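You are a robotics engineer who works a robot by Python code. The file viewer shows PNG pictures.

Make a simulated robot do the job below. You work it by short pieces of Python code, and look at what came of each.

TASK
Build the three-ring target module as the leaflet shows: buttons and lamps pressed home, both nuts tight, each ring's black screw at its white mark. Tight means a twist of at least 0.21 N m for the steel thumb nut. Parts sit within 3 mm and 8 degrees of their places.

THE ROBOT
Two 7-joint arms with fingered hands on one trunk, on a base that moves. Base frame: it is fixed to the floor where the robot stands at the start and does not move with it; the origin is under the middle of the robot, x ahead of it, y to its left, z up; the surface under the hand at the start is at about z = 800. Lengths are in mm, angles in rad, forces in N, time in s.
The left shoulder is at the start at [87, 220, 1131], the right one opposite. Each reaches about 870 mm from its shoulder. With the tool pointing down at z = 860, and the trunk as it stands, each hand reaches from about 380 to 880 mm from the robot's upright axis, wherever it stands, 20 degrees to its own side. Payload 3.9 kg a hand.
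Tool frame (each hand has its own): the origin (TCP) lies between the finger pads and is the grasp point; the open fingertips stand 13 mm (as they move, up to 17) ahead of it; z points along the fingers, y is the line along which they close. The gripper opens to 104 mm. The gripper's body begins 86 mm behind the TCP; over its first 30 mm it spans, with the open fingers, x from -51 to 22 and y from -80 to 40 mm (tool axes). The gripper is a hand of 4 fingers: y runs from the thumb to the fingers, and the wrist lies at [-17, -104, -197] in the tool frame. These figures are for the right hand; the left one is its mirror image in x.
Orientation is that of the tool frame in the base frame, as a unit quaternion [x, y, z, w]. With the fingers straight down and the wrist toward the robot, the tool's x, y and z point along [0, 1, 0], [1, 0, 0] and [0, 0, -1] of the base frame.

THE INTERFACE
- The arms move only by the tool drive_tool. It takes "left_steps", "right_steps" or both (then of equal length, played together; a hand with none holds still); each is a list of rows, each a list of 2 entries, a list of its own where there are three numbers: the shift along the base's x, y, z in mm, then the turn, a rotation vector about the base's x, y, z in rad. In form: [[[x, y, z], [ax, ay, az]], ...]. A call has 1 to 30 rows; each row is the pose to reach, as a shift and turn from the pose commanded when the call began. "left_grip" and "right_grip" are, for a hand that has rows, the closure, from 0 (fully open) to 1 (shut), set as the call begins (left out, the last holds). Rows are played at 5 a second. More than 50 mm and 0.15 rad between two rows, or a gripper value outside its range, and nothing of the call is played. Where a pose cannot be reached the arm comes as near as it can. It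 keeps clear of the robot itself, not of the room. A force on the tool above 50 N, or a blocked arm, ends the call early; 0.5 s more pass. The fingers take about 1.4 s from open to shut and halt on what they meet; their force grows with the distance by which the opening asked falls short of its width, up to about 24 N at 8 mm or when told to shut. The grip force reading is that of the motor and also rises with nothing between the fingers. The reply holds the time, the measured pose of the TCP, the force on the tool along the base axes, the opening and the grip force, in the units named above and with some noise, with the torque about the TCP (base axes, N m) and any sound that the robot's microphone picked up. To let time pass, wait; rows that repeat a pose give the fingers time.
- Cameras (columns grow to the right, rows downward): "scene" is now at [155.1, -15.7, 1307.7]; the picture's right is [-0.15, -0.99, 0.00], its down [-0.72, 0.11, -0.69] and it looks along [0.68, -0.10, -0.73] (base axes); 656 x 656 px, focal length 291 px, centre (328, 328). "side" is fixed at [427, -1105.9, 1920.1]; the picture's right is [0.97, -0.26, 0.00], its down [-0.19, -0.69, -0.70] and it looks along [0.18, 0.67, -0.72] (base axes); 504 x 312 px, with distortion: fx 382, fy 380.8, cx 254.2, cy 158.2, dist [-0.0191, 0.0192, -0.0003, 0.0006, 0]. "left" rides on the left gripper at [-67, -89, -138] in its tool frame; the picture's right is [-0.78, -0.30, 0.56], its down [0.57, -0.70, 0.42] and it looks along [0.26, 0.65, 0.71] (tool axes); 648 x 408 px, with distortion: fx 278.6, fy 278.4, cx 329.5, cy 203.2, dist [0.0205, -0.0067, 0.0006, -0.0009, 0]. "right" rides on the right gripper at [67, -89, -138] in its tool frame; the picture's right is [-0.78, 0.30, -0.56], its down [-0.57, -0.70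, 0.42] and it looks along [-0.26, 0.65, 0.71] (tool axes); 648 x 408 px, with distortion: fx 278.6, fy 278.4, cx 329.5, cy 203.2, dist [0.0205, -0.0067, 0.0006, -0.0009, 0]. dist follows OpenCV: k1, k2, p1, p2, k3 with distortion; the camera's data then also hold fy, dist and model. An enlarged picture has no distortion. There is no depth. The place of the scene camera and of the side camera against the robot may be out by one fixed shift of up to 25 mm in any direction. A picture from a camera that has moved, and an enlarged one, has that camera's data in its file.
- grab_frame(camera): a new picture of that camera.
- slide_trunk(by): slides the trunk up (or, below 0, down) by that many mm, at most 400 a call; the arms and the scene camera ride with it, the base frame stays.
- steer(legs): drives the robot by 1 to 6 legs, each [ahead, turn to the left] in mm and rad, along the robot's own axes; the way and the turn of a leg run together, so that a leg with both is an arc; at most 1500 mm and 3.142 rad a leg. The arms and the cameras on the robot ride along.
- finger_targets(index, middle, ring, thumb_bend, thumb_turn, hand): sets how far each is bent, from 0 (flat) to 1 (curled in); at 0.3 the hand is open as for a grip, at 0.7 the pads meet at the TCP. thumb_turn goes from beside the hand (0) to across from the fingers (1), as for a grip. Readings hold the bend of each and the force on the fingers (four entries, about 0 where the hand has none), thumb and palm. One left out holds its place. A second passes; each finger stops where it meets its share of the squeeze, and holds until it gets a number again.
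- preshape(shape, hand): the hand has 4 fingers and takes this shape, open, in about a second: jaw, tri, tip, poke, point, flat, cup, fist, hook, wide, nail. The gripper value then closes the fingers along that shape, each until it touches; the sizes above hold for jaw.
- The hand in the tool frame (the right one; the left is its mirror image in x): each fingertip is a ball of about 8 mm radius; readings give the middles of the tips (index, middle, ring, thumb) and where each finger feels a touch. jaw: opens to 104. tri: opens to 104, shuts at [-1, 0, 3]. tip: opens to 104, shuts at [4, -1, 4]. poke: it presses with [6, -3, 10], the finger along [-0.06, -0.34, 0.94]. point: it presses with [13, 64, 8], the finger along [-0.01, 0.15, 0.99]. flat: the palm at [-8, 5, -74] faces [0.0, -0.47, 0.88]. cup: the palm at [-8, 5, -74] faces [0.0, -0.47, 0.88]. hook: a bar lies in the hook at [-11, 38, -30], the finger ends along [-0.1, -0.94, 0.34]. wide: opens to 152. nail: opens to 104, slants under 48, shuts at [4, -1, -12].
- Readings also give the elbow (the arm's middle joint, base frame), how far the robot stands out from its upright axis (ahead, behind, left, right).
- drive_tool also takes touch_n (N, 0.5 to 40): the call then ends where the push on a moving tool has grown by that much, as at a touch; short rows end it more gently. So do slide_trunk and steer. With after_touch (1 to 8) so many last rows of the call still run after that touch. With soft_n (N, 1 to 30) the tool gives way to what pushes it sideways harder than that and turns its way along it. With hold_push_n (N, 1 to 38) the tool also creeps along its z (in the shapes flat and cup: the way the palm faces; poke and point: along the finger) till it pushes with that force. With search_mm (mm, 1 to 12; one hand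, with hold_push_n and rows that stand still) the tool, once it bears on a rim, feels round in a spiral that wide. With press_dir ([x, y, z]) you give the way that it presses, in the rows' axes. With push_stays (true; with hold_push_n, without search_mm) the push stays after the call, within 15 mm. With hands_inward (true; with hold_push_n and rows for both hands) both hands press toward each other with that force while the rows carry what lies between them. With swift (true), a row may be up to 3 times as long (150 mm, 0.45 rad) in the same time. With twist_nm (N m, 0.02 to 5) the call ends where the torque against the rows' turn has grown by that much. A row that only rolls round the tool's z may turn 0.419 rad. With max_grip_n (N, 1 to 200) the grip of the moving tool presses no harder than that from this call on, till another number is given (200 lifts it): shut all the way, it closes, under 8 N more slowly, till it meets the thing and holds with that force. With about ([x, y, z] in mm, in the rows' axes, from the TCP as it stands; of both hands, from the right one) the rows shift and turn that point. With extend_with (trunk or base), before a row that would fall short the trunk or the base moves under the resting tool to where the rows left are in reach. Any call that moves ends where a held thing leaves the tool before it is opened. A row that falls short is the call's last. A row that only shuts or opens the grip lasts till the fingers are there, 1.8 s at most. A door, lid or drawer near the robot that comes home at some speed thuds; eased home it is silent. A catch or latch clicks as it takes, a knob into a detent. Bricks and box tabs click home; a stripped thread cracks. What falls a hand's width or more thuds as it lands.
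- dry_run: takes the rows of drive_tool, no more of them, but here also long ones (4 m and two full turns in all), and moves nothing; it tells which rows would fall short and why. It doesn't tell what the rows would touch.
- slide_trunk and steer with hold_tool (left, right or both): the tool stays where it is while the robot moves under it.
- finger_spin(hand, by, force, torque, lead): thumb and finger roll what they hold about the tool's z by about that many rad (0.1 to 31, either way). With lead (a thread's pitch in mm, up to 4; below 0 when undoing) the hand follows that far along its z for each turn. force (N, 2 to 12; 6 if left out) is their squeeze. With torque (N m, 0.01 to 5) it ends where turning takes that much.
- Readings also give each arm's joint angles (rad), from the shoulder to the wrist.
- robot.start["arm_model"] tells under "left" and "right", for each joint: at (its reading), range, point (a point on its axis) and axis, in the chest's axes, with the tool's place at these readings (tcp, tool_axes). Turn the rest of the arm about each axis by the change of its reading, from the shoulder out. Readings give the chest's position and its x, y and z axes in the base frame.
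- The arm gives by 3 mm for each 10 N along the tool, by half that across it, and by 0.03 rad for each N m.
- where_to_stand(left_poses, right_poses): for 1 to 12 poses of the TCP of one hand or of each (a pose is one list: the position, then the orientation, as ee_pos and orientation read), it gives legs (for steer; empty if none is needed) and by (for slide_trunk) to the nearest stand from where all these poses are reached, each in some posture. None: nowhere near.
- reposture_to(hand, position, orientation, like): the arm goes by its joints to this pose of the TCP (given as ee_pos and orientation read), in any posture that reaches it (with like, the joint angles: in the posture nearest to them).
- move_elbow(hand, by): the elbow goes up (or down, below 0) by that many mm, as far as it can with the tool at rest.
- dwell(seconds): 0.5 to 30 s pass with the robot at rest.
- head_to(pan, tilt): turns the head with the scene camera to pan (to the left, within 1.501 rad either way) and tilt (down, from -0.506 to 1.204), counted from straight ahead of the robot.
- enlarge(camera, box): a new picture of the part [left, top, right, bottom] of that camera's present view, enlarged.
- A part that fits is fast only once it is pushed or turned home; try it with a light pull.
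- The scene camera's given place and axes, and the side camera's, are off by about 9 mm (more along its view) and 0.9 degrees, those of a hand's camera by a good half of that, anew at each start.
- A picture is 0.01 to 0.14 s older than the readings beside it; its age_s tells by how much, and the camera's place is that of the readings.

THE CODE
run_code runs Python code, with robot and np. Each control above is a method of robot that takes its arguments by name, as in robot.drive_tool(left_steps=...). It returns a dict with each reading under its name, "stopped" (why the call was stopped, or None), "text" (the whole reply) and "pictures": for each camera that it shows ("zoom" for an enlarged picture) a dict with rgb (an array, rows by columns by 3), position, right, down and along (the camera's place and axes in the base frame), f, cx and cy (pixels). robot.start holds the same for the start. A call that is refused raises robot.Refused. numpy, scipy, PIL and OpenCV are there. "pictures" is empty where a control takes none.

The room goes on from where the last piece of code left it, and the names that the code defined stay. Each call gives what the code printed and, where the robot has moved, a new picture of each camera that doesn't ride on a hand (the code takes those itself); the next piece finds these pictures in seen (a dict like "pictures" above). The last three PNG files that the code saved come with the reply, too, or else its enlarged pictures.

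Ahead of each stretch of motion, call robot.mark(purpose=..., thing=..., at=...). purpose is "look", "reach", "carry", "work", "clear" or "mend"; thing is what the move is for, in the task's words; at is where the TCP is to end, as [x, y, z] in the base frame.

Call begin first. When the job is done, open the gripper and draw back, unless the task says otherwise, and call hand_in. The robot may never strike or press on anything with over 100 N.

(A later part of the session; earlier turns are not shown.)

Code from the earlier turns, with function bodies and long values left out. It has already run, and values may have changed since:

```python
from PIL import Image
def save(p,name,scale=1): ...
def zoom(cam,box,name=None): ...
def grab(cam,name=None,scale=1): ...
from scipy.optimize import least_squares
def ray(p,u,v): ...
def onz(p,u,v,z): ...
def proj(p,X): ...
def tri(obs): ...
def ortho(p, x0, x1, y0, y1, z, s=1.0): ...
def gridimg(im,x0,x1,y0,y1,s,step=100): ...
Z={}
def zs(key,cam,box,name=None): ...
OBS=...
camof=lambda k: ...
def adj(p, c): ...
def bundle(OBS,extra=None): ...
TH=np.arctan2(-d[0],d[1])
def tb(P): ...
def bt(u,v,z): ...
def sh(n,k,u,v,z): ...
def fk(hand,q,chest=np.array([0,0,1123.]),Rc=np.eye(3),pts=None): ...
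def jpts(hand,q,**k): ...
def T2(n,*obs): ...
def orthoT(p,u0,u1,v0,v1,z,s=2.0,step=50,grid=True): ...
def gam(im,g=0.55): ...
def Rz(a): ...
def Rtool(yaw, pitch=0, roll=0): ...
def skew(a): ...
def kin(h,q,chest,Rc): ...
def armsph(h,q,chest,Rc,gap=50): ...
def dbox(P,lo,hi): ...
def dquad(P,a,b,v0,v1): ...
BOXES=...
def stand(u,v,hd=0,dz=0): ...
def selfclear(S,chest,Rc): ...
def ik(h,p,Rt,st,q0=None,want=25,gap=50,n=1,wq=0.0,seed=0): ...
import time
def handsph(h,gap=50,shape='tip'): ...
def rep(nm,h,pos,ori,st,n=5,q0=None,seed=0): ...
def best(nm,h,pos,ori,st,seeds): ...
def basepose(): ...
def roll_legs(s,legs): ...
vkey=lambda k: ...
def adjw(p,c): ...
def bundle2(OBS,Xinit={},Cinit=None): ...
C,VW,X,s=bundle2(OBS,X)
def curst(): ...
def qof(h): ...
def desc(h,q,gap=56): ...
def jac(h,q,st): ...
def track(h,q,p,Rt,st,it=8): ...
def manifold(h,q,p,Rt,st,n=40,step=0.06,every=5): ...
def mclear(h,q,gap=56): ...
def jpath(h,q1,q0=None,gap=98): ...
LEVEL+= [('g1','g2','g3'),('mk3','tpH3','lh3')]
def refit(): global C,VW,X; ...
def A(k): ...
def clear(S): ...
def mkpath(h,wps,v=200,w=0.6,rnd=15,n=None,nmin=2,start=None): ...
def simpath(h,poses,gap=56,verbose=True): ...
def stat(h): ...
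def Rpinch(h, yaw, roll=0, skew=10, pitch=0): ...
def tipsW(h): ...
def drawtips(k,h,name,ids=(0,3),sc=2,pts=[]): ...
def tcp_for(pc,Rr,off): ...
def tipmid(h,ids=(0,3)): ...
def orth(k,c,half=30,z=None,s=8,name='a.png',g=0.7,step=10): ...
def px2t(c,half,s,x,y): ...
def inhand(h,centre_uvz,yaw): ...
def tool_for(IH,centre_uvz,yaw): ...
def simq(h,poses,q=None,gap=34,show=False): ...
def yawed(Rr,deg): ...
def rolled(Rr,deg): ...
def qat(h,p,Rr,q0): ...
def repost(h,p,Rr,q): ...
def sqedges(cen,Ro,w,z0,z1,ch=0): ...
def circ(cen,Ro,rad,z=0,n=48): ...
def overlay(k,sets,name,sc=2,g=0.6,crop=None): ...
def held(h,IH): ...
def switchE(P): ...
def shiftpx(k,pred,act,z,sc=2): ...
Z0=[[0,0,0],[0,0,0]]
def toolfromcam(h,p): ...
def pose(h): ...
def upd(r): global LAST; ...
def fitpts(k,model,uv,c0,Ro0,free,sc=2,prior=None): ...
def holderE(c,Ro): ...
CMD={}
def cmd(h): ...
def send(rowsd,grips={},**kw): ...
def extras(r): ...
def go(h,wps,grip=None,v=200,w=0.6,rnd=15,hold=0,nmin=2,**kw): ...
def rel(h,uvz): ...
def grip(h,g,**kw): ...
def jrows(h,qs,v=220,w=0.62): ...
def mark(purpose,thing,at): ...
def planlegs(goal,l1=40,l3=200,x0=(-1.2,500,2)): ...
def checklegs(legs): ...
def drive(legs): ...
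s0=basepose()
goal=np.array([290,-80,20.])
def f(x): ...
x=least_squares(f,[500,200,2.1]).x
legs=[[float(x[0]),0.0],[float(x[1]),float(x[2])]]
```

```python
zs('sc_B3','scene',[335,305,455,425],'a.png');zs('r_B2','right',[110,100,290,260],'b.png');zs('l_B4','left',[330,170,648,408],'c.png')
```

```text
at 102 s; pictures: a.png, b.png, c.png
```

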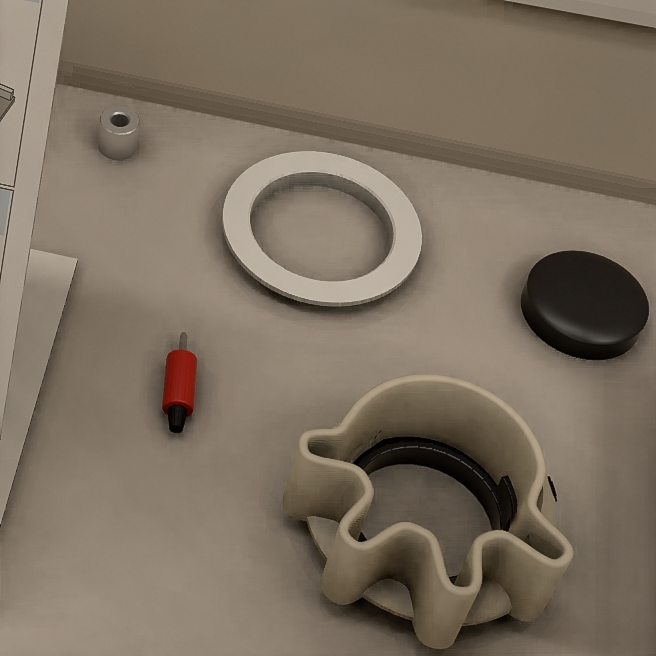

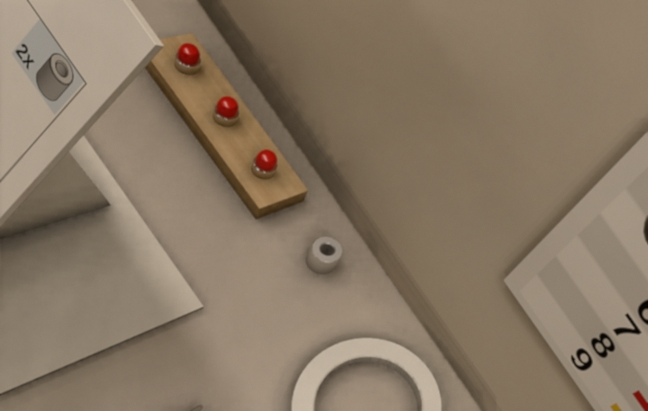

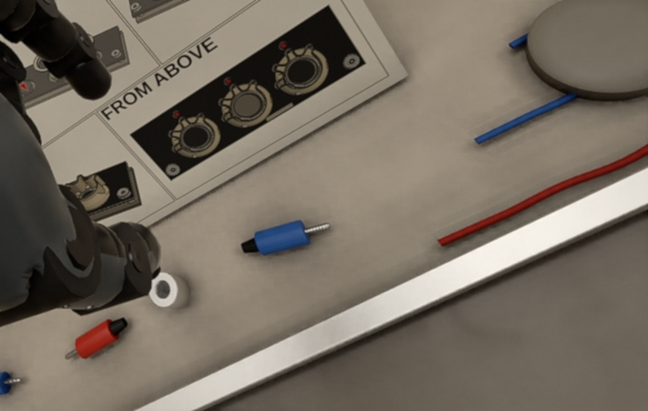

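```python
h2=lambda x,y:((x+.5)/2-.5,(y+.5)/2-.5)
OBS['sc_B1']=dict(sockA=(351,342),g3=(254,212),bk1=(106,191))
OBS['sc_B2']=dict(pin3=(84,385),studR=(279,573),railBR=(367,236),railFR=(365,261),wA=(160,103),wC=(263,64),wB=(6,605),grey=(305,113))
OBS['sc_B3']=dict(sp2=(119,119),wrB=(322,226),bk1=(586,297),standBR=(77,259))
OBS['r_B1']=dict(sp2=(265,130),wrB=(287,212),bk1=(336,298),chartBL=(358,147),standBR=(199,160),leafTR=(178,25))
OBS['r_B2']=dict(sp2=(326,249),chartBL=(505,280),standBR=(202,306),leafTR=(162,47),lamp3=(268,157),lamp2=(228,104),lamp1=(189,50))
OBS['l_B4']=dict(sp1=(163,290),blue2=(329,227),redtip=(67,357),wA=(477,141),wC=(511,45),leafBR=(408,76))
OBS['sd_4'].update(lamp1=(258,48),standBR=(190,247))
OBS['l_C2'].update(lamp1=(203,264),lamp2=(192,203),lamp3=(183,149))
OBS['l_D2']=dict(pin1=h2(572,537));OBS['l_D3']=dict(pin1=h2(551,524));OBS['l_G1']=dict(pin2=h2(640,526));OBS['l_G3']=dict(pin2=h2(530,546));OBS['l_F1']=dict(g2=h2(646,460))
LEVEL+=[('lamp1','lamp2','lamp3')]
ZFIX={'g1':(813.4,0.5),'g2':(813.4,0.5),'pin1':(844.3,0.8)}
TIPOBS=[('l_C1','left',(-10,37.1,4),h2(441,249)),('l_C5','left',(-8.8,28.1,3.7),h2(482,259))]
def bundle2(OBS,Xinit={}):
    names=sorted({n for o in OBS.values() for n in o})
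    names=[n for n in names if len({vkey(k) for k,o in OBS.items() if n in o})>1]
    X0=np.array([Xinit[n] if n in Xinit else tri([(A(k),*o[n]) for k,o in OBS.items() if n in o])[0] for n in names])
    cams=['scene','side','left','right'];views=sorted({vkey(k) for k in OBS if camof(k)!='side'});nv=len(views);VK={k:vkey(k) for k in OBS}
    TIPS=[(k,h,toolfromcam(h,Z[k])[0]+toolfromcam(h,Z[k])[1]@np.array(t,float),np.array(uv)) for k,h,t,uv in TIPOBS]
    def un(x): return dict(zip(cams,x[:24].reshape(4,6))),dict(zip(views,x[24:24+6*nv].reshape(-1,6))),dict(zip(names,x[24+6*nv:].reshape(-1,3)))
    def f(x):
        Cc,Vw,Xx=un(x);r=[]
        for k,o in OBS.items():
            q=adj(Z[k],Cc[camof(k)])
            if VK[k] in Vw: q=adjw(q,Vw[VK[k]])
            ns=[n for n in o if n in Xx]
            if ns: r.append(((proj(q,[Xx[n] for n in ns])-np.array([o[n] for n in ns]))/1.3).ravel())
        for k,h,P,uv in TIPS: r.append((proj(adj(Z[k],Cc[h]),P)[0]-uv)/1.5)
        for c in cams:
            s=(3.5,0.005) if c in('left','right') else (14,0.009)
            r+=[Cc[c][:3]/s[0],Cc[c][3:]/s[1]]
        for v in views: r+=[Vw[v][:3]/0.9,Vw[v][3:]/0.0012]
        for g in LEVEL:
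            zz=np.array([Xx[n][2] for n in g if n in Xx])
            if len(zz)>1: r.append((zz-zz.mean())/0.25)
        r.append([(Xx[n][2]-z)/s for n,(z,s) in ZFIX.items()])
        return np.concatenate(r)
    s=least_squares(f,np.r_[np.ravel([C[c] for c in cams]),np.ravel([VW.get(v,np.zeros(6)) for v in views]),X0.ravel()],loss='soft_l1',x_scale='jac',max_nfev=12)
    return (*un(s.x),s)
t0=time.time();refit();print(time.time()-t0)
for v in VW: print(v,VW[v][:3],np.degrees(VW[v][3:]))
for n in X: print(n,tb(X[n]))
```

```text
scene [-3.72  4.03 32.53] [-0.05  0.11  0.38]
side [11.16 -0.25 -3.63] [-0.16 -0.01 -0.11]
left [-4.11 -0.89  6.7 ] [-0.3   0.01  0.42]
right [ 2.18 -0.68 -0.21] [0.23 0.18 0.23]
rms 0.5829166177764675 2.4371193459971354
7.6177966594696045
left[ 463   68 1230] [ 0.48  1.24 -0.22] [0.15 0.   0.04]
left[ 628   12 1123] [-1.28  0.08 -0.06] [ 0.01  0.03 -0.02]
left[ 756  236 1349] [-0.09  0.07  0.11] [-0.01  0.02  0.03]
left[ 895  501 1231] [-0.09 -0.35  0.36] [-0.02 -0.02 -0.06]
left[1016  339  906] [-0.86 -0.09 -0.04] [-0.    0.01 -0.01]
left[448 173 908] [-0.08  0.26 -1.59] [0.01 0.01 0.  ]
left[449 180 945] [-0.76 -0.86 -0.15] [-0.01  0.01 -0.01]
left[512 290 967] [-0.96  0.22 -1.27] [ 0. -0.  0.]
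left[515 289 968] [-2.19 -0.06 -1.43] [ 0.01  0.02 -0.01]
left[953 364 994] [-0.47  0.56  0.33] [-0.03  0.01 -0.  ]
right[ 444 -230 1169] [-1.58 -0.06 -0.09] [-0.01  0.04  0.01]
right[ 535   34 1289] [ 0.52 -1.12  0.05] [-0.05 -0.03 -0.04]
right[ 767 -230 1288] [-0.36  1.    0.45] [0.05 0.01 0.04]
scene[ 155  -16 1308] [ 0.45 -1.05 -0.23] [-0.04 -0.   -0.03]
scene[ 431  -96 1425] [ 1.19 -2.05  0.02] [-0.11 -0.05 -0.02]
scene[ 472  387 1428] [0.24 1.9  0.31] [ 0.04 -0.03  0.02]
bk1 [ 964.71 -185.23  812.03]
blue2 [691.18 134.69 807.07]
cFL [498.69 399.15 811.21]
cFR [499.17 -63.92 811.23]
chartBL [1061.59  -51.11  899.88]
g1 [998.78 434.95 813.23]
g2 [998.45 333.78 813.16]
g3 [ 969.06 -257.17  813.15]
grey [704.27 -22.52 813.66]
lamp1 [1011.66  203.51  833.88]
lamp2 [1011.75  158.61  833.85]
lamp3 [1011.82  113.74  833.89]
leafBR [742.1   49.12 805.06]
leafTR [ 894.04   47.08 1065.16]
lh3 [965.37 635.56 826.16]
mk2 [851.95 800.17 826.18]
mk3 [849.21 675.01 826.16]
nutL [778.15 517.92 816.39]
pin1 [560.33 292.79 843.84]
pin2 [560.23 167.9  843.79]
pin3 [560.32  42.9  843.76]
railBL [649.21 395.45 832.19]
railBR [649.29 -59.81 832.15]
railFL [638.69 394.97 832.17]
railFR [638.73 -59.9  832.12]
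redtip [695.62 328.51 806.58]
s7 [686.6  501.97 855.47]
s8 [687.54 557.97 855.48]
s9 [689.04 613.85 855.5 ]
sockA [ 861.52 -271.61  865.51]
sp1 [700.07 238.09 820.12]
sp2 [1013.7    42.58  820.05]
standBR [934.4   46.66 802.53]
studL [520.24 379.77 855.99]
studR [520.17 -44.09 856.02]
tpH3 [851.26 550.93 826.13]
wA [693.54  48.32 807.38]
wB [489.05  53.96 807.3 ]
wC [726.87   2.1  807.43]
wrB [978.4  -63.4  810.51]
wrL [750.79 764.86 810.46]
at 102 s; pictures: none, as the robot has not moved
```

```python
BOXES.update(table=((415,-720,770),(1052,1400,800)),rec=((756,-524,700),(917,-225,866)))
Image.fromarray(np.hstack([orth('sd_6',(969,-257,813.3),half=40,s=6,name=None),orth('sc_B1',(969,-257,813.3),half=40,s=6,name=None)])).save('a.png')
Rg3=Rtool(93,0,-4);offR=(-0.5,-0.5,3.5);pg3=tcp_for(bt(969,-257,810.5),Rg3,offR)
wps=[(bt(950,-240,960),Rtool(80,0,-4)),(pg3+[0,0,45],Rg3)]
rows,ps=mkpath('right',wps,v=220,rnd=30,start=cmd('right'));o=simq('right',ps,gap=60,show=True);print(len(rows),o)
print(desc('right',qat('right',pg3,Rg3,o['q']),46))
print(robot.dry_run(right_steps=rows)['text'])
```

```text
[ 0.48  0.65  0.1   2.2   0.68 -1.94  0.4 ] tcp [ 904. -141. 1141.] arm r2 3 138 hand wall 15 104 own 182 elb [ 658. -340. 1056.]
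[ 0.42  0.65  0.13  2.19  0.73 -1.88  0.29] tcp [ 908. -150. 1124.] arm r2 3 130 hand wall 15 98 own 181 elb [ 646. -349. 1048.]
[ 0.36  0.65  0.18  2.16  0.79 -1.81  0.14] tcp [ 913. -162. 1102.] arm r2 3 123 hand wall 15 92 own 180 elb [ 632. -358. 1041.]
[ 0.31  0.65  0.21  2.13  0.85 -1.75 -0.01] tcp [ 919. -173. 1081.] arm r2 3 117 hand wall 15 86 own 180 elb [ 620. -366. 1035.]
[ 0.27  0.65  0.24  2.08  0.92 -1.71 -0.16] tcp [ 924. -185. 1059.] arm r2 3 114 hand wall 15 80 own 181 elb [ 612. -373. 1032.]
[ 0.24  0.66  0.26  2.02  0.99 -1.68 -0.32] tcp [ 930. -197. 1038.] arm r2 3 113 hand wall 15 75 own 182 elb [ 605. -379. 1031.]
[ 0.22  0.67  0.28  1.95  1.06 -1.65 -0.48] tcp [ 935. -209. 1017.] arm wall 15 109 hand wall 15 71 own 184 elb [ 602. -383. 1031.]
[ 0.22  0.68  0.28  1.87  1.12 -1.64 -0.64] tcp [ 941. -221.  995.] arm wall 15 97 hand wall 15 67 own 187 elb [ 601. -387. 1033.]
[ 0.22  0.7   0.28  1.78  1.17 -1.64 -0.8 ] tcp [ 947. -232.  973.] arm wall 15 84 hand wall 15 64 own 189 elb [ 603. -389. 1036.]
[ 0.23  0.71  0.25  1.67  1.21 -1.63 -0.96] tcp [ 953. -241.  943.] arm wall 14 71 hand wall 15 60 own 190 elb [ 606. -389. 1038.]
[ 0.25  0.71  0.21  1.54  1.23 -1.6  -1.13] tcp [ 960. -249.  906.] arm wall 14 56 hand wall 15 55 own 189 elb [ 612. -385. 1040.]
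[ 0.29  0.7   0.18  1.41  1.24 -1.59 -1.27] tcp [ 965. -254.  875.] arm wall 14 43 hand rec 13 37 own 188 elb [ 619. -379. 1042.]
[ 0.31  0.7   0.15  1.34  1.25 -1.58 -1.34] tcp [ 968. -257.  859.] arm wall 14 37 hand rec 13 30 own 188 elb [ 625. -375. 1044.]
13 {'q': array([ 0.31,  0.7 ,  0.15,  1.34,  1.25, -1.58, -1.34]), 'emax': np.float64(0.0), 'clear': 30, 'own': 180, 'dq': np.float64(0.17)}
tcp [ 968. -257.  814.] arm wall 14 38 hand rec 12 24 own 182 elb [ 625. -365. 1039.]
every row is in reach
right fingertips at the last pose, as now bent (base frame): [[912.0, -340.0, 855.0], [935.0, -342.0, 856.0], [943.0, -410.0, 915.0], [912.0, -460.0, 858.0]]
at 102 s; pictures: scene, side, a.png
```

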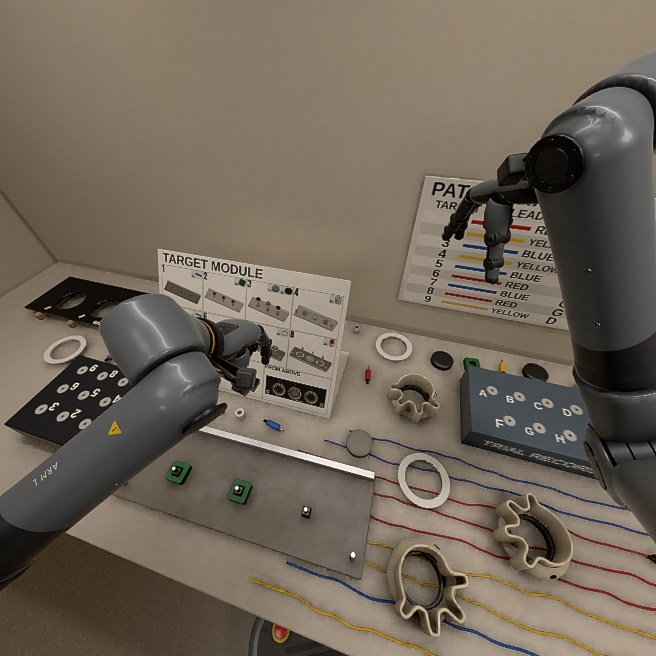

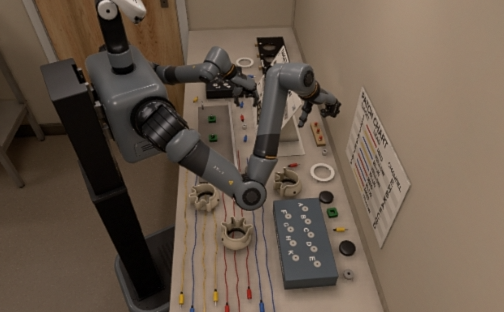

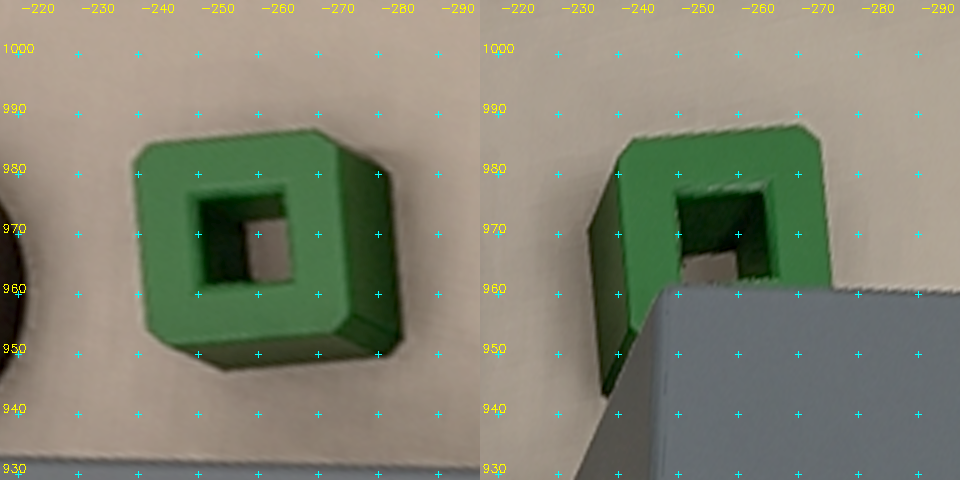

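```python
Rg3=Rtool(94.8,0,-4);pg3=tcp_for(bt(969,-257,810),Rg3,offR)
wps=[(bt(950,-240,960),Rtool(80,0,-4)),(pg3+[0,0,36],Rg3)]
r=go('right',wps,grip=0.56,v=220,rnd=30,hold=1);print(r['right_fingertips'],tb(tipsW('right')))
zs('r_H1','right',[170,150,390,370]);E=holderE(bt(969,-257,813.2),Rz(TH+np.radians(4.8)))
def tipE(h,ids,k):
    q=A(k);out=[]
    for i in ids:
        P=tipsW(h)[i];d=P-q['position'];d/=np.linalg.norm(d);a=np.cross(d,[0,0,1]);a/=np.linalg.norm(a);out.append(circ(P,np.array([a,np.cross(d,a),d]).T,8))
    return out
overlay('r_H1',[E,tipE('right',(0,1,3),'r_H1')],'a.png')
```

```text
right t 105.5 stopped None tcp [ 964.24 -255.68  851.96] yaw 94.4 F [-0.2, 0.2, -0.4] T [-0.01, 0.01, -0.03] gap 45.8 gf 0.1 [0.0, 0.0, 0.0, 0.0, 0.0, 0.1]
  q [ 0.29  0.76  0.08  1.34  1.33 -1.53 -1.35] ] arm wall 14 37 hand rec 13 25 own 196 elb [ 625. -388. 1051.]
  off cmd [-3.98  0.88  2.5 ] [ 0.08 -0.1  -0.37]
   stops so far : 1
[[9.8, 30.3, 4.4], [-11.1, 30.0, 3.4], [-30.8, -7.3, -54.3], [0.6, -32.8, 3.3]] [[ 952.47 -226.2   846.92]
 [ 973.2  -224.9   849.41]
 [ 991.57 -260.98  908.31]
 [ 966.41 -288.41  848.57]]
at 106 s; pictures: scene, side, a.png
```

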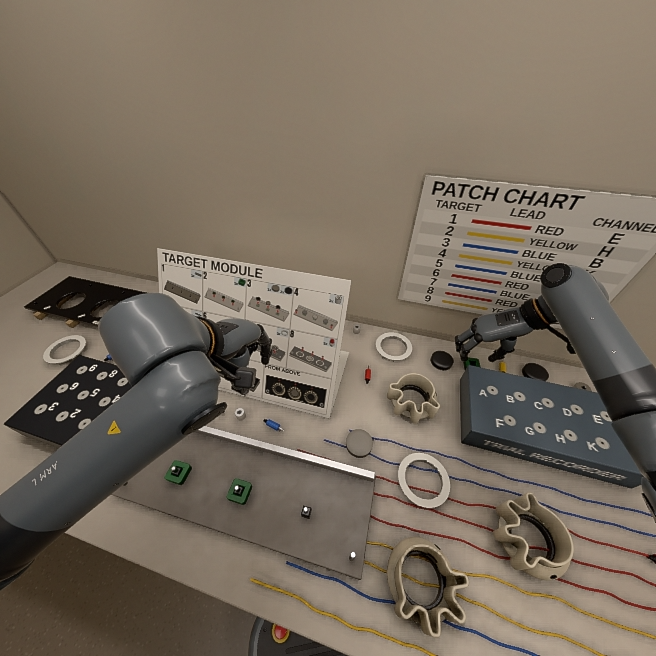

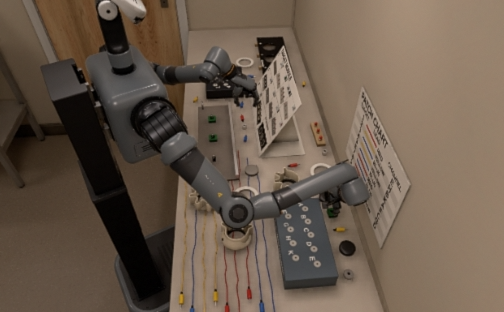

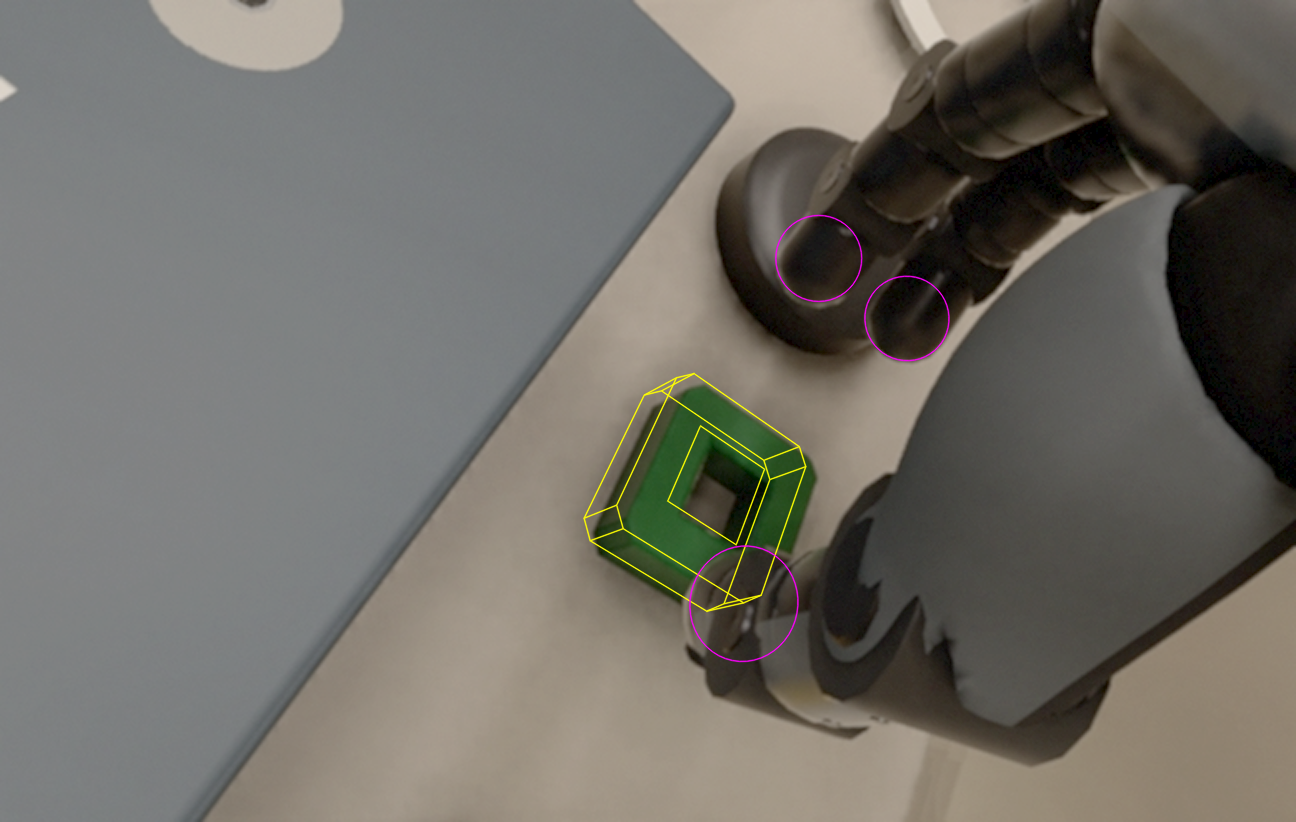

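```python
def blend(h,a=0.5):
    if h in CMD:
        p,Rr=pose(h);CMD[h]=(CMD[h][0]+a*(p-CMD[h][0]),CMD[h][1])
d=shiftpx('r_H1',(805,466),(816,478),813.2);print(tb(d));Pg=bt(969,-257,813.2)+d
blend('right');pg3=tcp_for([Pg[0],Pg[1],810.5],Rg3,offR)
r=go('right',[(pg3+[0,0,22],Rg3),(pg3,Rg3)],v=25,rnd=3,touch_n=3);print(tb(tipsW('right')))
if tipmid('right',(0,1,3))[2]<813.5:
    r=grip('right',1.0,max_grip_n=16);print(r['right_fingertips'])
zs('r_H2','right',[215,170,355,310]);overlay('r_H2',[holderE(Pg,Rz(TH+np.radians(4.8))),tipE('right',(0,1,3),'r_H2')],'a.png')
```

```text
[ 3.46 -0.57  0.  ]
right t 107.7 stopped None tcp [ 971.77 -256.14  814.37] yaw 94.8 F [0.1, -0.9, 2.1] T [0.06, 0.04, -0.02] gap 45.8 gf 0.3 [1.8, 0.0, 0.0, 0.1, 0.0, 0.0]
  q [ 0.35  0.73  0.04  1.19  1.31 -1.48 -1.46] ] arm wall 14 30 hand rec 12 27 own 191 elb [ 634. -373. 1050.]
  off cmd [0.1  0.99 0.41] [ 0.   -0.04  0.03]
   right_touch : [[13.5, 32.2, 13.1], None, None, None]
   stops so far : 1
[[ 959.79 -226.75  809.29]
 [ 980.52 -225.3   811.76]
 [ 999.19 -261.16  870.7 ]
 [ 974.17 -288.86  811.03]]
right t 109.0 stopped None tcp [ 970.5  -256.07  813.3 ] yaw 94.9 F [0.5, 0.3, 4.4] T [0.13, 0.0, -0.01] gap 30.2 gf 15.7 [9.1, 5.1, 0.0, 0.0, 10.9, 0.0]
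  q [ 0.35  0.73  0.04  1.18  1.31 -1.48 -1.46] ] arm wall 14 30 hand rec 12 27 own 191 elb [ 634. -373. 1050.]
  off cmd [-1.17  1.06 -0.65] [ 0.1  -0.04  0.06]
   right_mean force : [0.21, 0.72, 2.83]
   right_touch : [[10.0, 18.8, 6.4], [-11.3, 17.5, 3.4], None, [-0.2, -16.8, 3.6]]
   stops so far : 1
[[9.3, 22.2, 3.7], [-11.1, 22.5, 3.2], [-31.1, -6.9, -55.9], [0.0, -22.8, 3.5]]
at 109 s; pictures: scene, side, a.png
```

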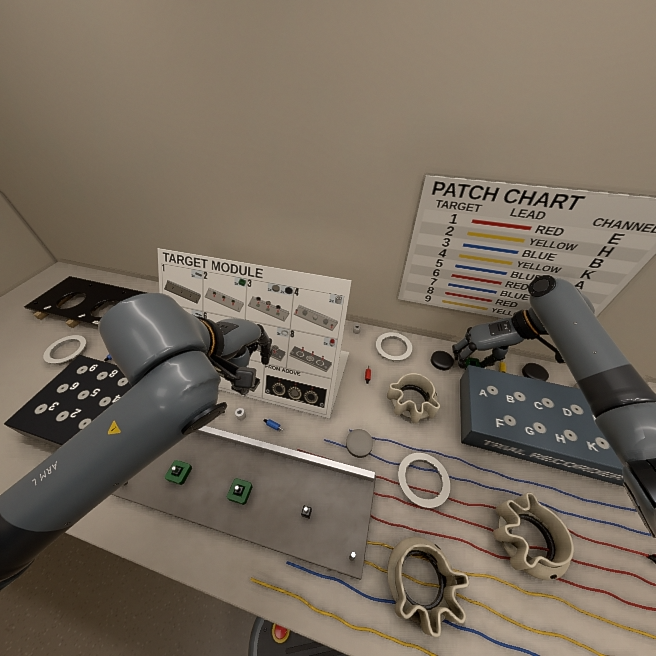

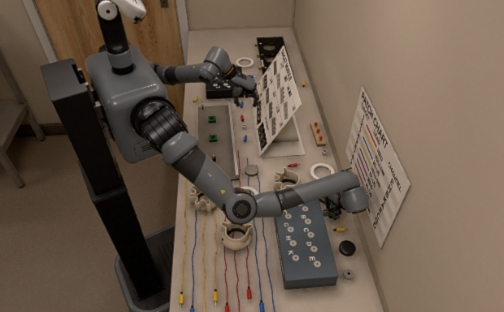

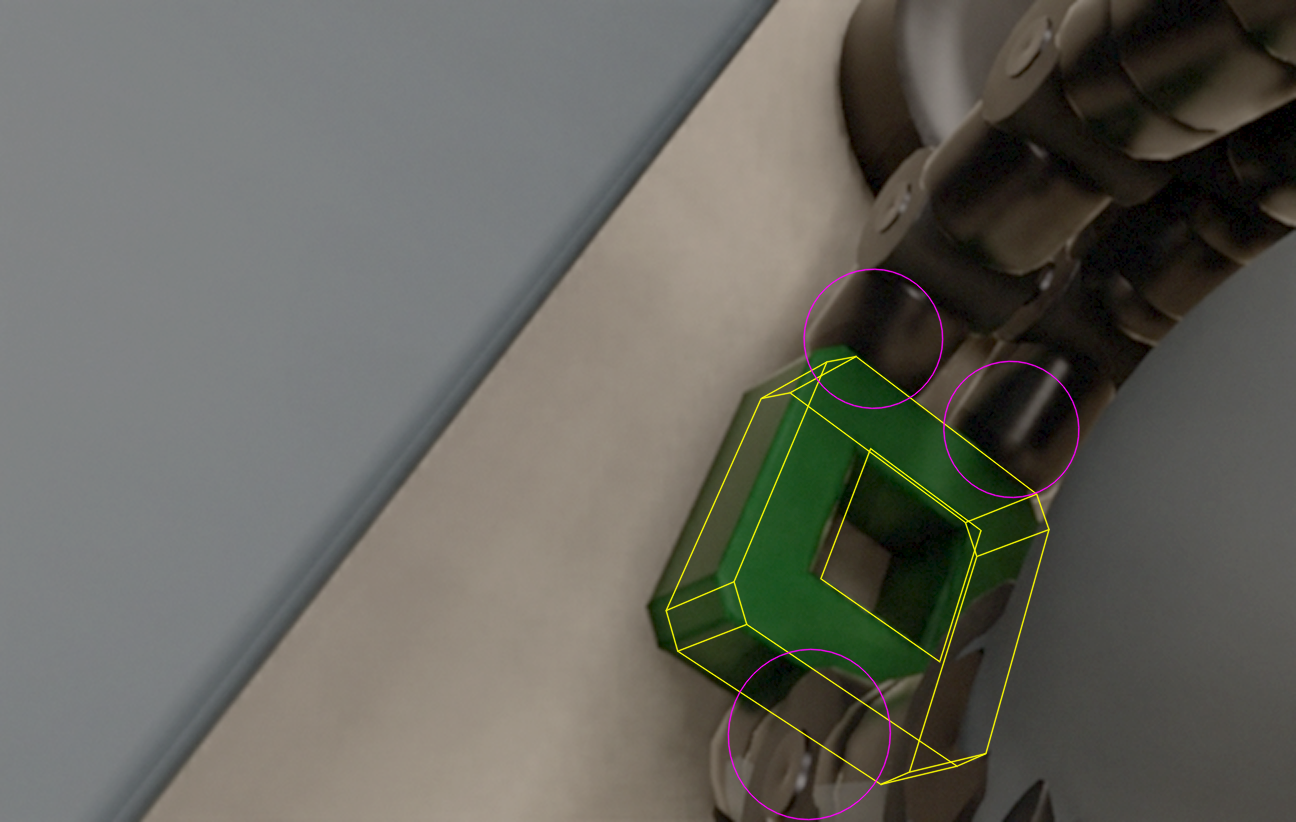

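```python
d=shiftpx('r_H2',(821,578),(809,570),813.2);p,Rc=pose('right');c=Pg+d
IH=(Rc.T@(c-p),Rc.T@Rz(TH+np.radians(4.8)));print(IH[0])
P3=bt(561.5,42.9,844.3)
pq,Rq=tool_for(IH,(561.5,42.9,872),0)
wps=[(p+[0,0,100],None),(bt(760,-90,935),Rq),(pq+[0,0,25],Rq),(pq,Rq)]
rows,ps=mkpath('right',wps,v=220,rnd=25,start=cmd('right'));o=simq('right',ps,gap=34,show=True);print(len(rows),o)
print(desc('right',qat('right',pq-[0,0,47],Rq,o['q']),34));dr=robot.dry_run(right_steps=rows)['text'];print(dr)
```

```text
[-0.22 -1.69  0.12]
[ 0.33  0.74  0.06  1.24  1.32 -1.5  -1.42] tcp [ 971. -257.  830.] arm wall 14 31 hand rec 12 26 own 193 elb [ 632. -378. 1051.]
[ 0.32  0.77  0.08  1.32  1.34 -1.55 -1.35] tcp [ 971. -256.  863.] arm wall 14 31 hand rec 13 32 own 198 elb [ 631. -386. 1056.]
[ 0.31  0.8   0.12  1.42  1.36 -1.6  -1.27] tcp [ 966. -252.  899.] arm wall 14 36 hand wall 0 44 own 203 elb [ 628. -395. 1060.]
[ 0.24  0.79  0.14  1.58  1.36 -1.61 -1.16] tcp [ 944. -235.  915.] arm wall 14 58 hand rec 13 61 own 202 elb [ 613. -402. 1052.]
[ 0.15  0.76  0.14  1.76  1.34 -1.59 -1.05] tcp [ 912. -210.  919.] arm wall 14 90 hand rec 10 61 own 198 elb [ 590. -408. 1039.]
[ 0.07  0.73  0.13  1.92  1.3  -1.57 -0.95] tcp [ 880. -185.  923.] arm r2 3 113 hand r3 13 63 own 193 elb [ 570. -411. 1028.]
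[ 0.01  0.69  0.1   2.07  1.25 -1.55 -0.85] tcp [ 848. -159.  926.] arm r2 3 105 hand r3 10 66 own 188 elb [ 551. -411. 1020.]
[-0.04  0.67  0.05  2.19  1.18 -1.53 -0.75] tcp [ 815. -134.  929.] arm r2 3 99 hand r3 10 69 own 182 elb [ 535. -411. 1012.]
[-0.08  0.64 -0.01  2.31  1.1  -1.51 -0.65] tcp [ 783. -108.  932.] arm r2 3 95 hand r3 10 72 own 177 elb [ 522. -409. 1006.]
[-0.11  0.62 -0.1   2.4   1.   -1.49 -0.56] tcp [750. -84. 932.] arm r2 3 93 hand r3 10 72 own 159 elb [ 509. -407. 1001.]
[-0.15  0.6  -0.22  2.47  0.88 -1.47 -0.49] tcp [717. -61. 927.] arm r2 3 93 hand r3 10 76 own 128 elb [ 495. -404.  996.]
[-0.17  0.58 -0.36  2.51  0.74 -1.44 -0.42] tcp [684. -39. 917.] arm r2 3 94 hand r3 10 88 own 96 elb [ 483. -400.  991.]
[-0.19  0.55 -0.51  2.51  0.58 -1.42 -0.35] tcp [652. -20. 899.] arm r2 4 94 hand rail 13 74 own 66 elb [ 471. -393.  986.]
[-0.2   0.51 -0.67  2.51  0.42 -1.41 -0.29] tcp [618.   3. 890.] arm r2 5 95 hand rail 10 69 own 32 elb [ 460. -383.  979.]
[-0.21  0.47 -0.82  2.51  0.26 -1.39 -0.24] tcp [584.  28. 891.] arm r1 5 89 hand rail 10 83 own -1 elb [ 449. -372.  974.]
[-0.23  0.45 -0.9   2.49  0.18 -1.35 -0.22] tcp [566.  41. 884.] arm r1 5 83 hand rail 10 88 own -18 elb [ 440. -368.  972.]
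[-0.24  0.45 -0.92  2.46  0.15 -1.31 -0.22] tcp [561.  45. 872.] arm r1 5 79 hand rail 17 81 own -23 elb [ 436. -369.  973.]
17 {'q': array([-0.24,  0.45, -0.92,  2.46,  0.15, -1.31, -0.22]), 'emax': np.float64(19.8), 'clear': 26, 'own': -23, 'dq': np.float64(0.18)}
tcp [561.  45. 825.] arm r1 6 70 hand rail 15 44 own -23 elb [ 428. -378.  977.]
every row is in reach
right fingertips at the last pose, as now bent (base frame): [[558.0, -18.0, 866.0], [577.0, -20.0, 869.0], [587.0, -52.0, 929.0], [560.0, -64.0, 868.0]]
at 109 s; pictures: scene, side
```

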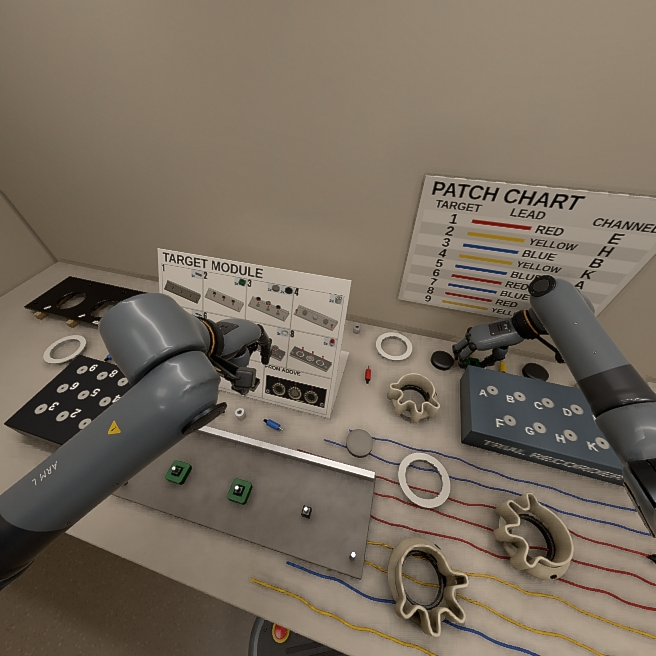

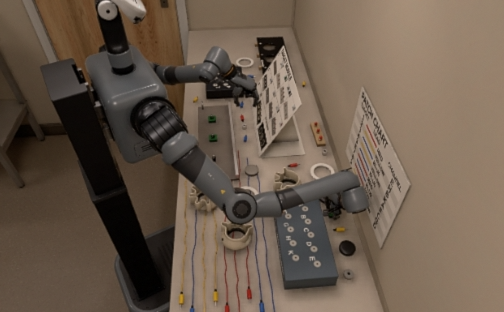

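```python
wps=[(p+[0,0,100],None),(bt(780,-60,915),Rq),(bt(620,40,885),Rq),(pq,Rq)]
rows,ps=mkpath('right',wps,v=220,rnd=25,start=cmd('right'));o=simq('right',ps,gap=34);print(len(rows),o)
mark('carry','green holder',bt(561,45,826))
r=go('right',wps,v=220,rnd=25,hold=1)
zs('r_H3','right',[170,160,370,360]);overlay('r_H3',[holderE(*held('right',IH)),switchE(P3)],'a.png')
zs('sc_H3','scene',[260,455,370,565]);overlay('sc_H3',[holderE(*held('right',IH)),switchE(P3)],'b.png',sc=1)
```

```text
17 {'q': array([-0.25,  0.44, -0.92,  2.46,  0.15, -1.31, -0.23]), 'emax': np.float64(0.0), 'clear': 26, 'own': -24, 'dq': np.float64(0.16)}
right t 113.0 stopped None tcp [561.46  48.44 870.39] yaw 90.3 F [-0.3, -0.2, 0.1] T [0.02, 0.0, 0.0] gap 29.0 gf 16.1 [7.8, 6.7, 0.1, 0.0, 14.5, 0.1]
  q [-0.25  0.42 -0.92  2.44  0.15 -1.31 -0.24] rm r1 5 76 hand rail 17 78 own -25 elb [ 431. -365.  971.]
  off cmd [ 0.18  3.85 -1.72] [0.13 0.06 0.26]
   right_touch : [[9.0, 16.6, 4.3], [-10.7, 16.5, 3.5], None, [-0.4, -17.0, 2.6]]
   stops so far : 1
at 113 s; pictures: scene, side, a.png, b.png
```

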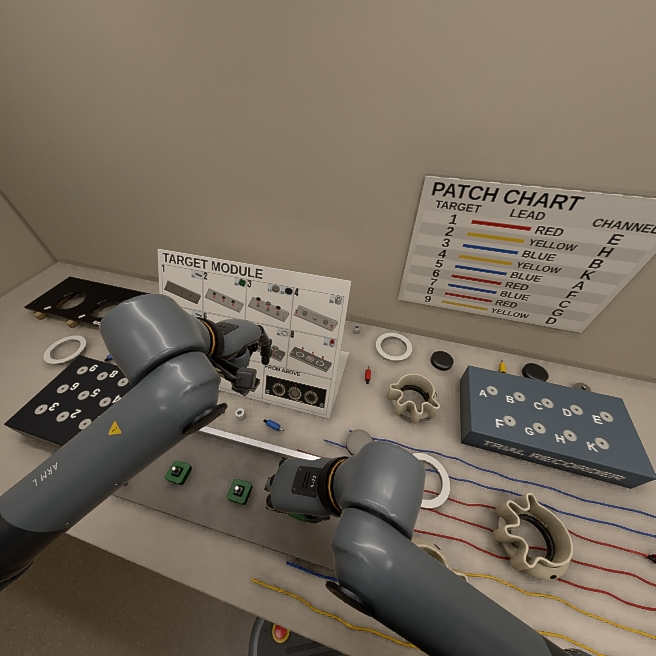

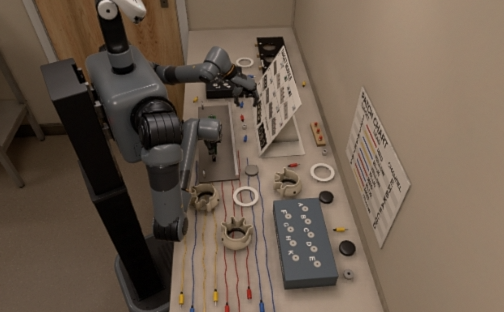

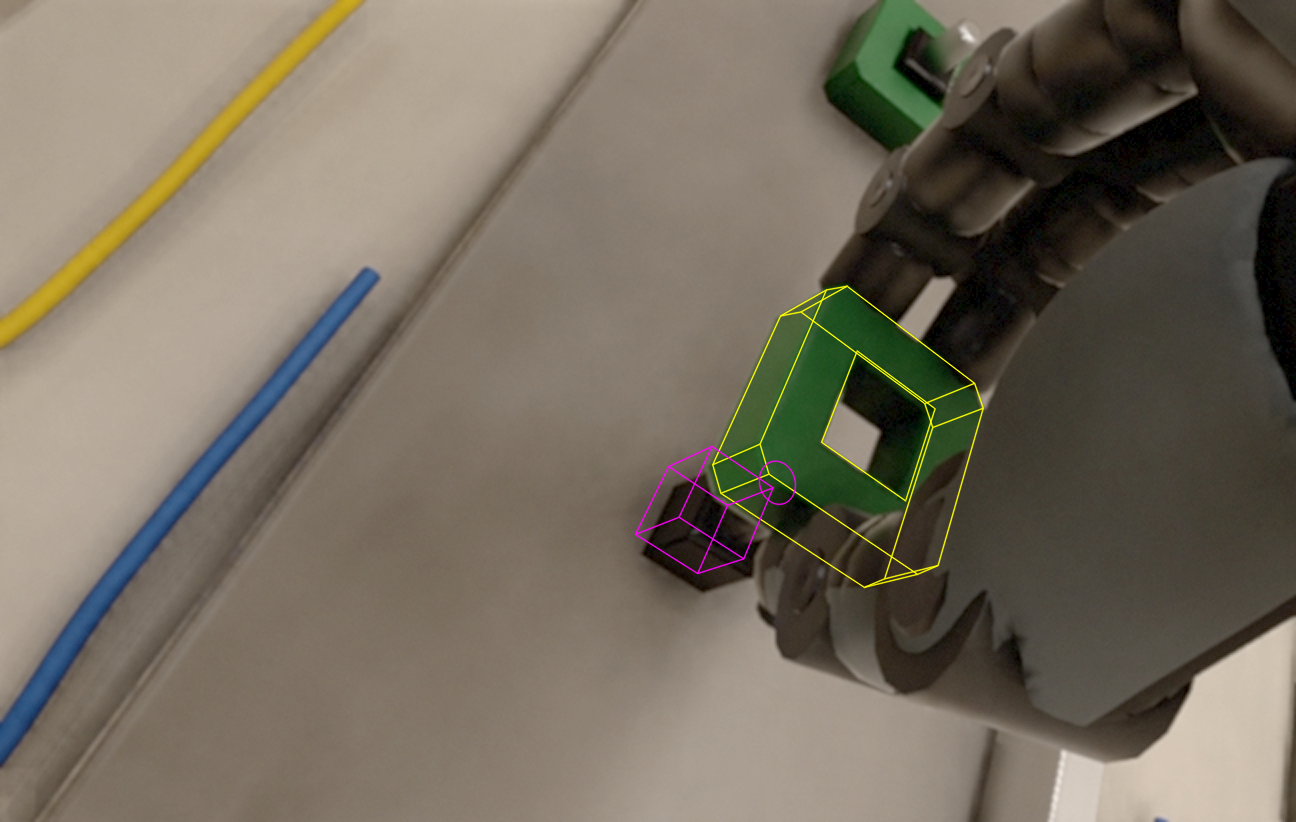

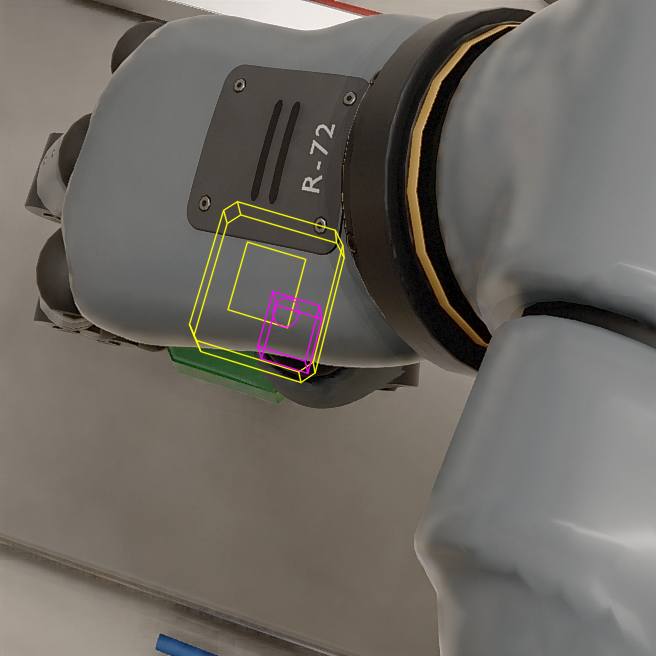

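```python
d=shiftpx('r_H3',(698,573),(704,591),812.3);print(tb(d));P3b=P3+d
blend('right');pt,Rt_=tool_for(IH,tb(P3b)+[0,0,0.5],0.0)
r=go('right',[(pt+[0,0,17],Rt_),(pt,Rt_)],v=25,rnd=2,touch_n=3)
zs('r_H4','right',[215,170,355,310]);overlay('r_H4',[holderE(*held('right',IH)),switchE(P3b)],'a.png');print(tb(held('right',IH)[0]),tb(P3b))
```

```text
[ 2.5  -2.19  0.  ]
right t 114.9 stopped None tcp [565.32  41.58 845.3 ] yaw 90.4 F [1.7, -0.6, -0.9] T [0.0, 0.0, 0.04] gap 29.0 gf 16.0 [7.7, 6.9, 0.0, 0.0, 14.4, 0.1]
  q [-0.28  0.46 -0.89  2.4   0.18 -1.22 -0.27] rm r1 5 77 hand rail 17 55 own -22 elb [ 427. -377.  976.]
  off cmd [ 1.55 -0.82  0.39] [0.12 0.05 0.29]
   right_touch : [[8.8, 17.2, 3.4], [-10.6, 17.5, 3.6], None, [-0.1, -17.0, 2.9]]
   stops so far : 1
[565.56  39.89 845.19] [564.    40.71 844.3 ]
at 115 s; pictures: scene, side, a.png
```

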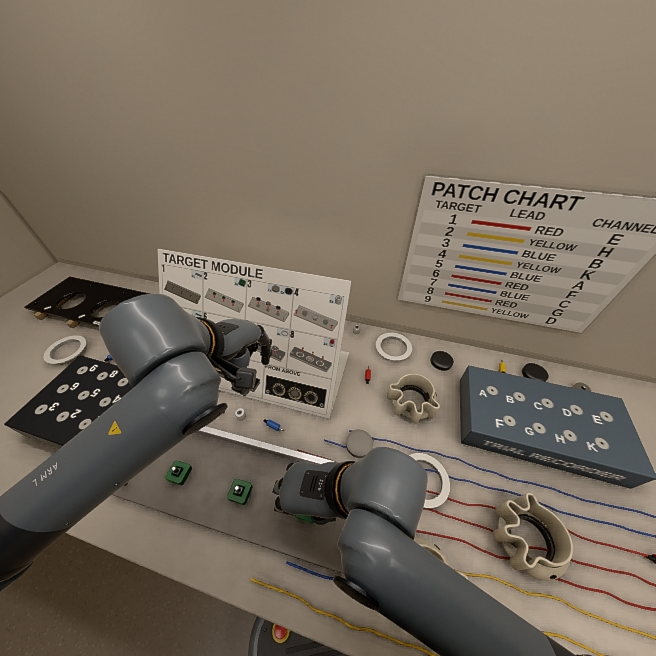

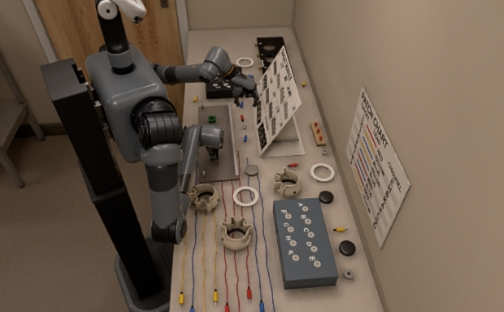

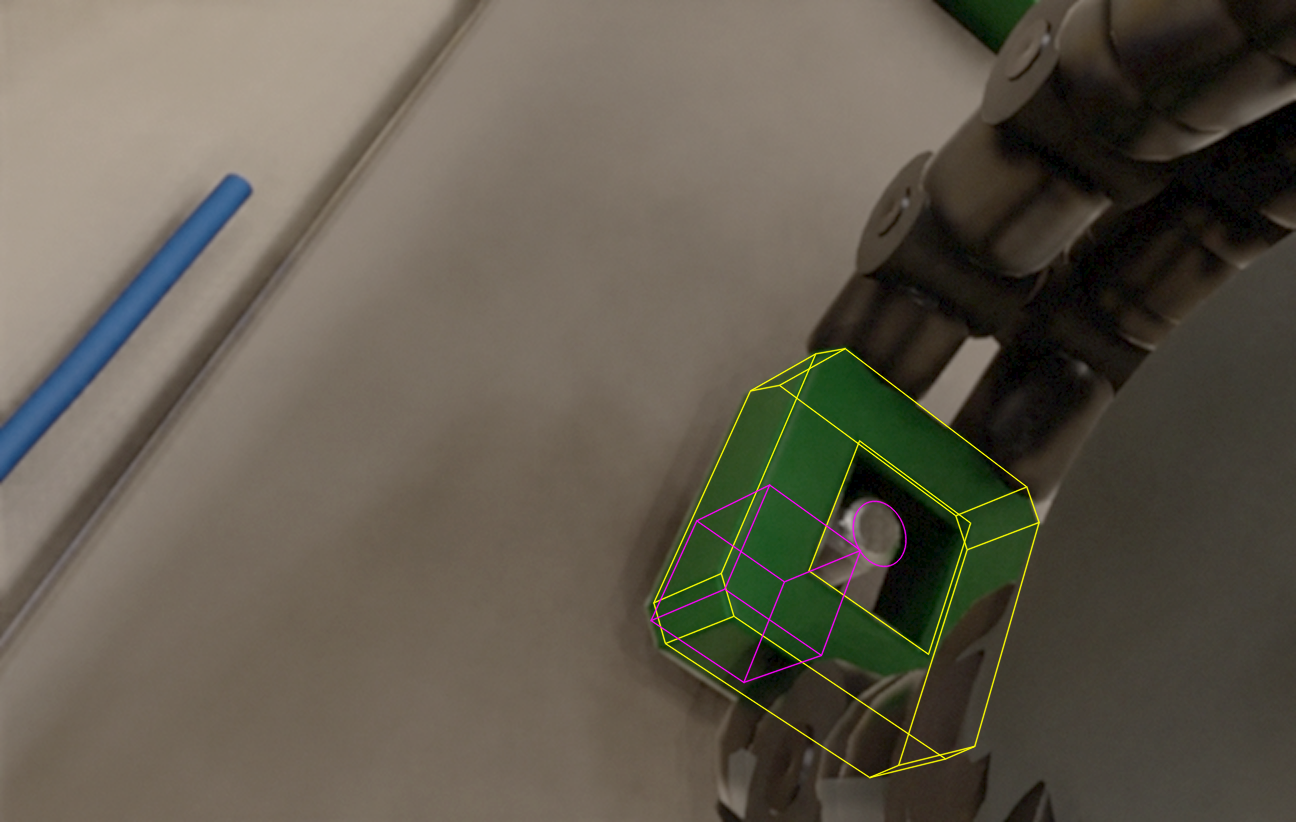

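```python
mark('work','green holder',rel('right',(-2.3,1.5,-19)))
r=go('right',[(rel('right',(-2.3,1.5,0)),None),(rel('right',(-2.3,1.5,-22)),None)],v=12,rnd=0,touch_n=4)
z=held('right',IH)[0][2];print(z)
if z>832:
    r=send({'right':[Z0]*3},hold_push_n=6,search_mm=2,press_dir=[0,0,-1]);print(tb(held('right',IH)[0]))
zs('r_H5','right',[215,170,355,310]);overlay('r_H5',[holderE(*held('right',IH)),switchE(P3b)],'a.png')
```

```text
right t 118.0 stopped stopped in row 13 (right hand): the force on the tool changed by as much as was asked; the commanded pose now lies on the row's line, as far along as the tool got tcp [563.19  42.4  825.6 ] yaw 90.2 F [2.1, 0.6, 0.5] T [0.01, -0.03, 0.04] gap 29.1 gf 15.5 [8.6, 7.2, 0.0, 0.0, 15.0, 0.1]
  q [-0.29  0.46 -0.91  2.35  0.16 -1.16 -0.28] rm r1 6 71 hand rail 15 42 own -23 elb [ 424. -379.  977.]
   right_touch : [[8.5, 17.7, 3.6], [-11.7, 16.7, 2.3], None, [-0.5, -17.2, 2.4]]
   stops so far : 1
825.4878049894311
at 118 s; pictures: scene, side, a.png
```

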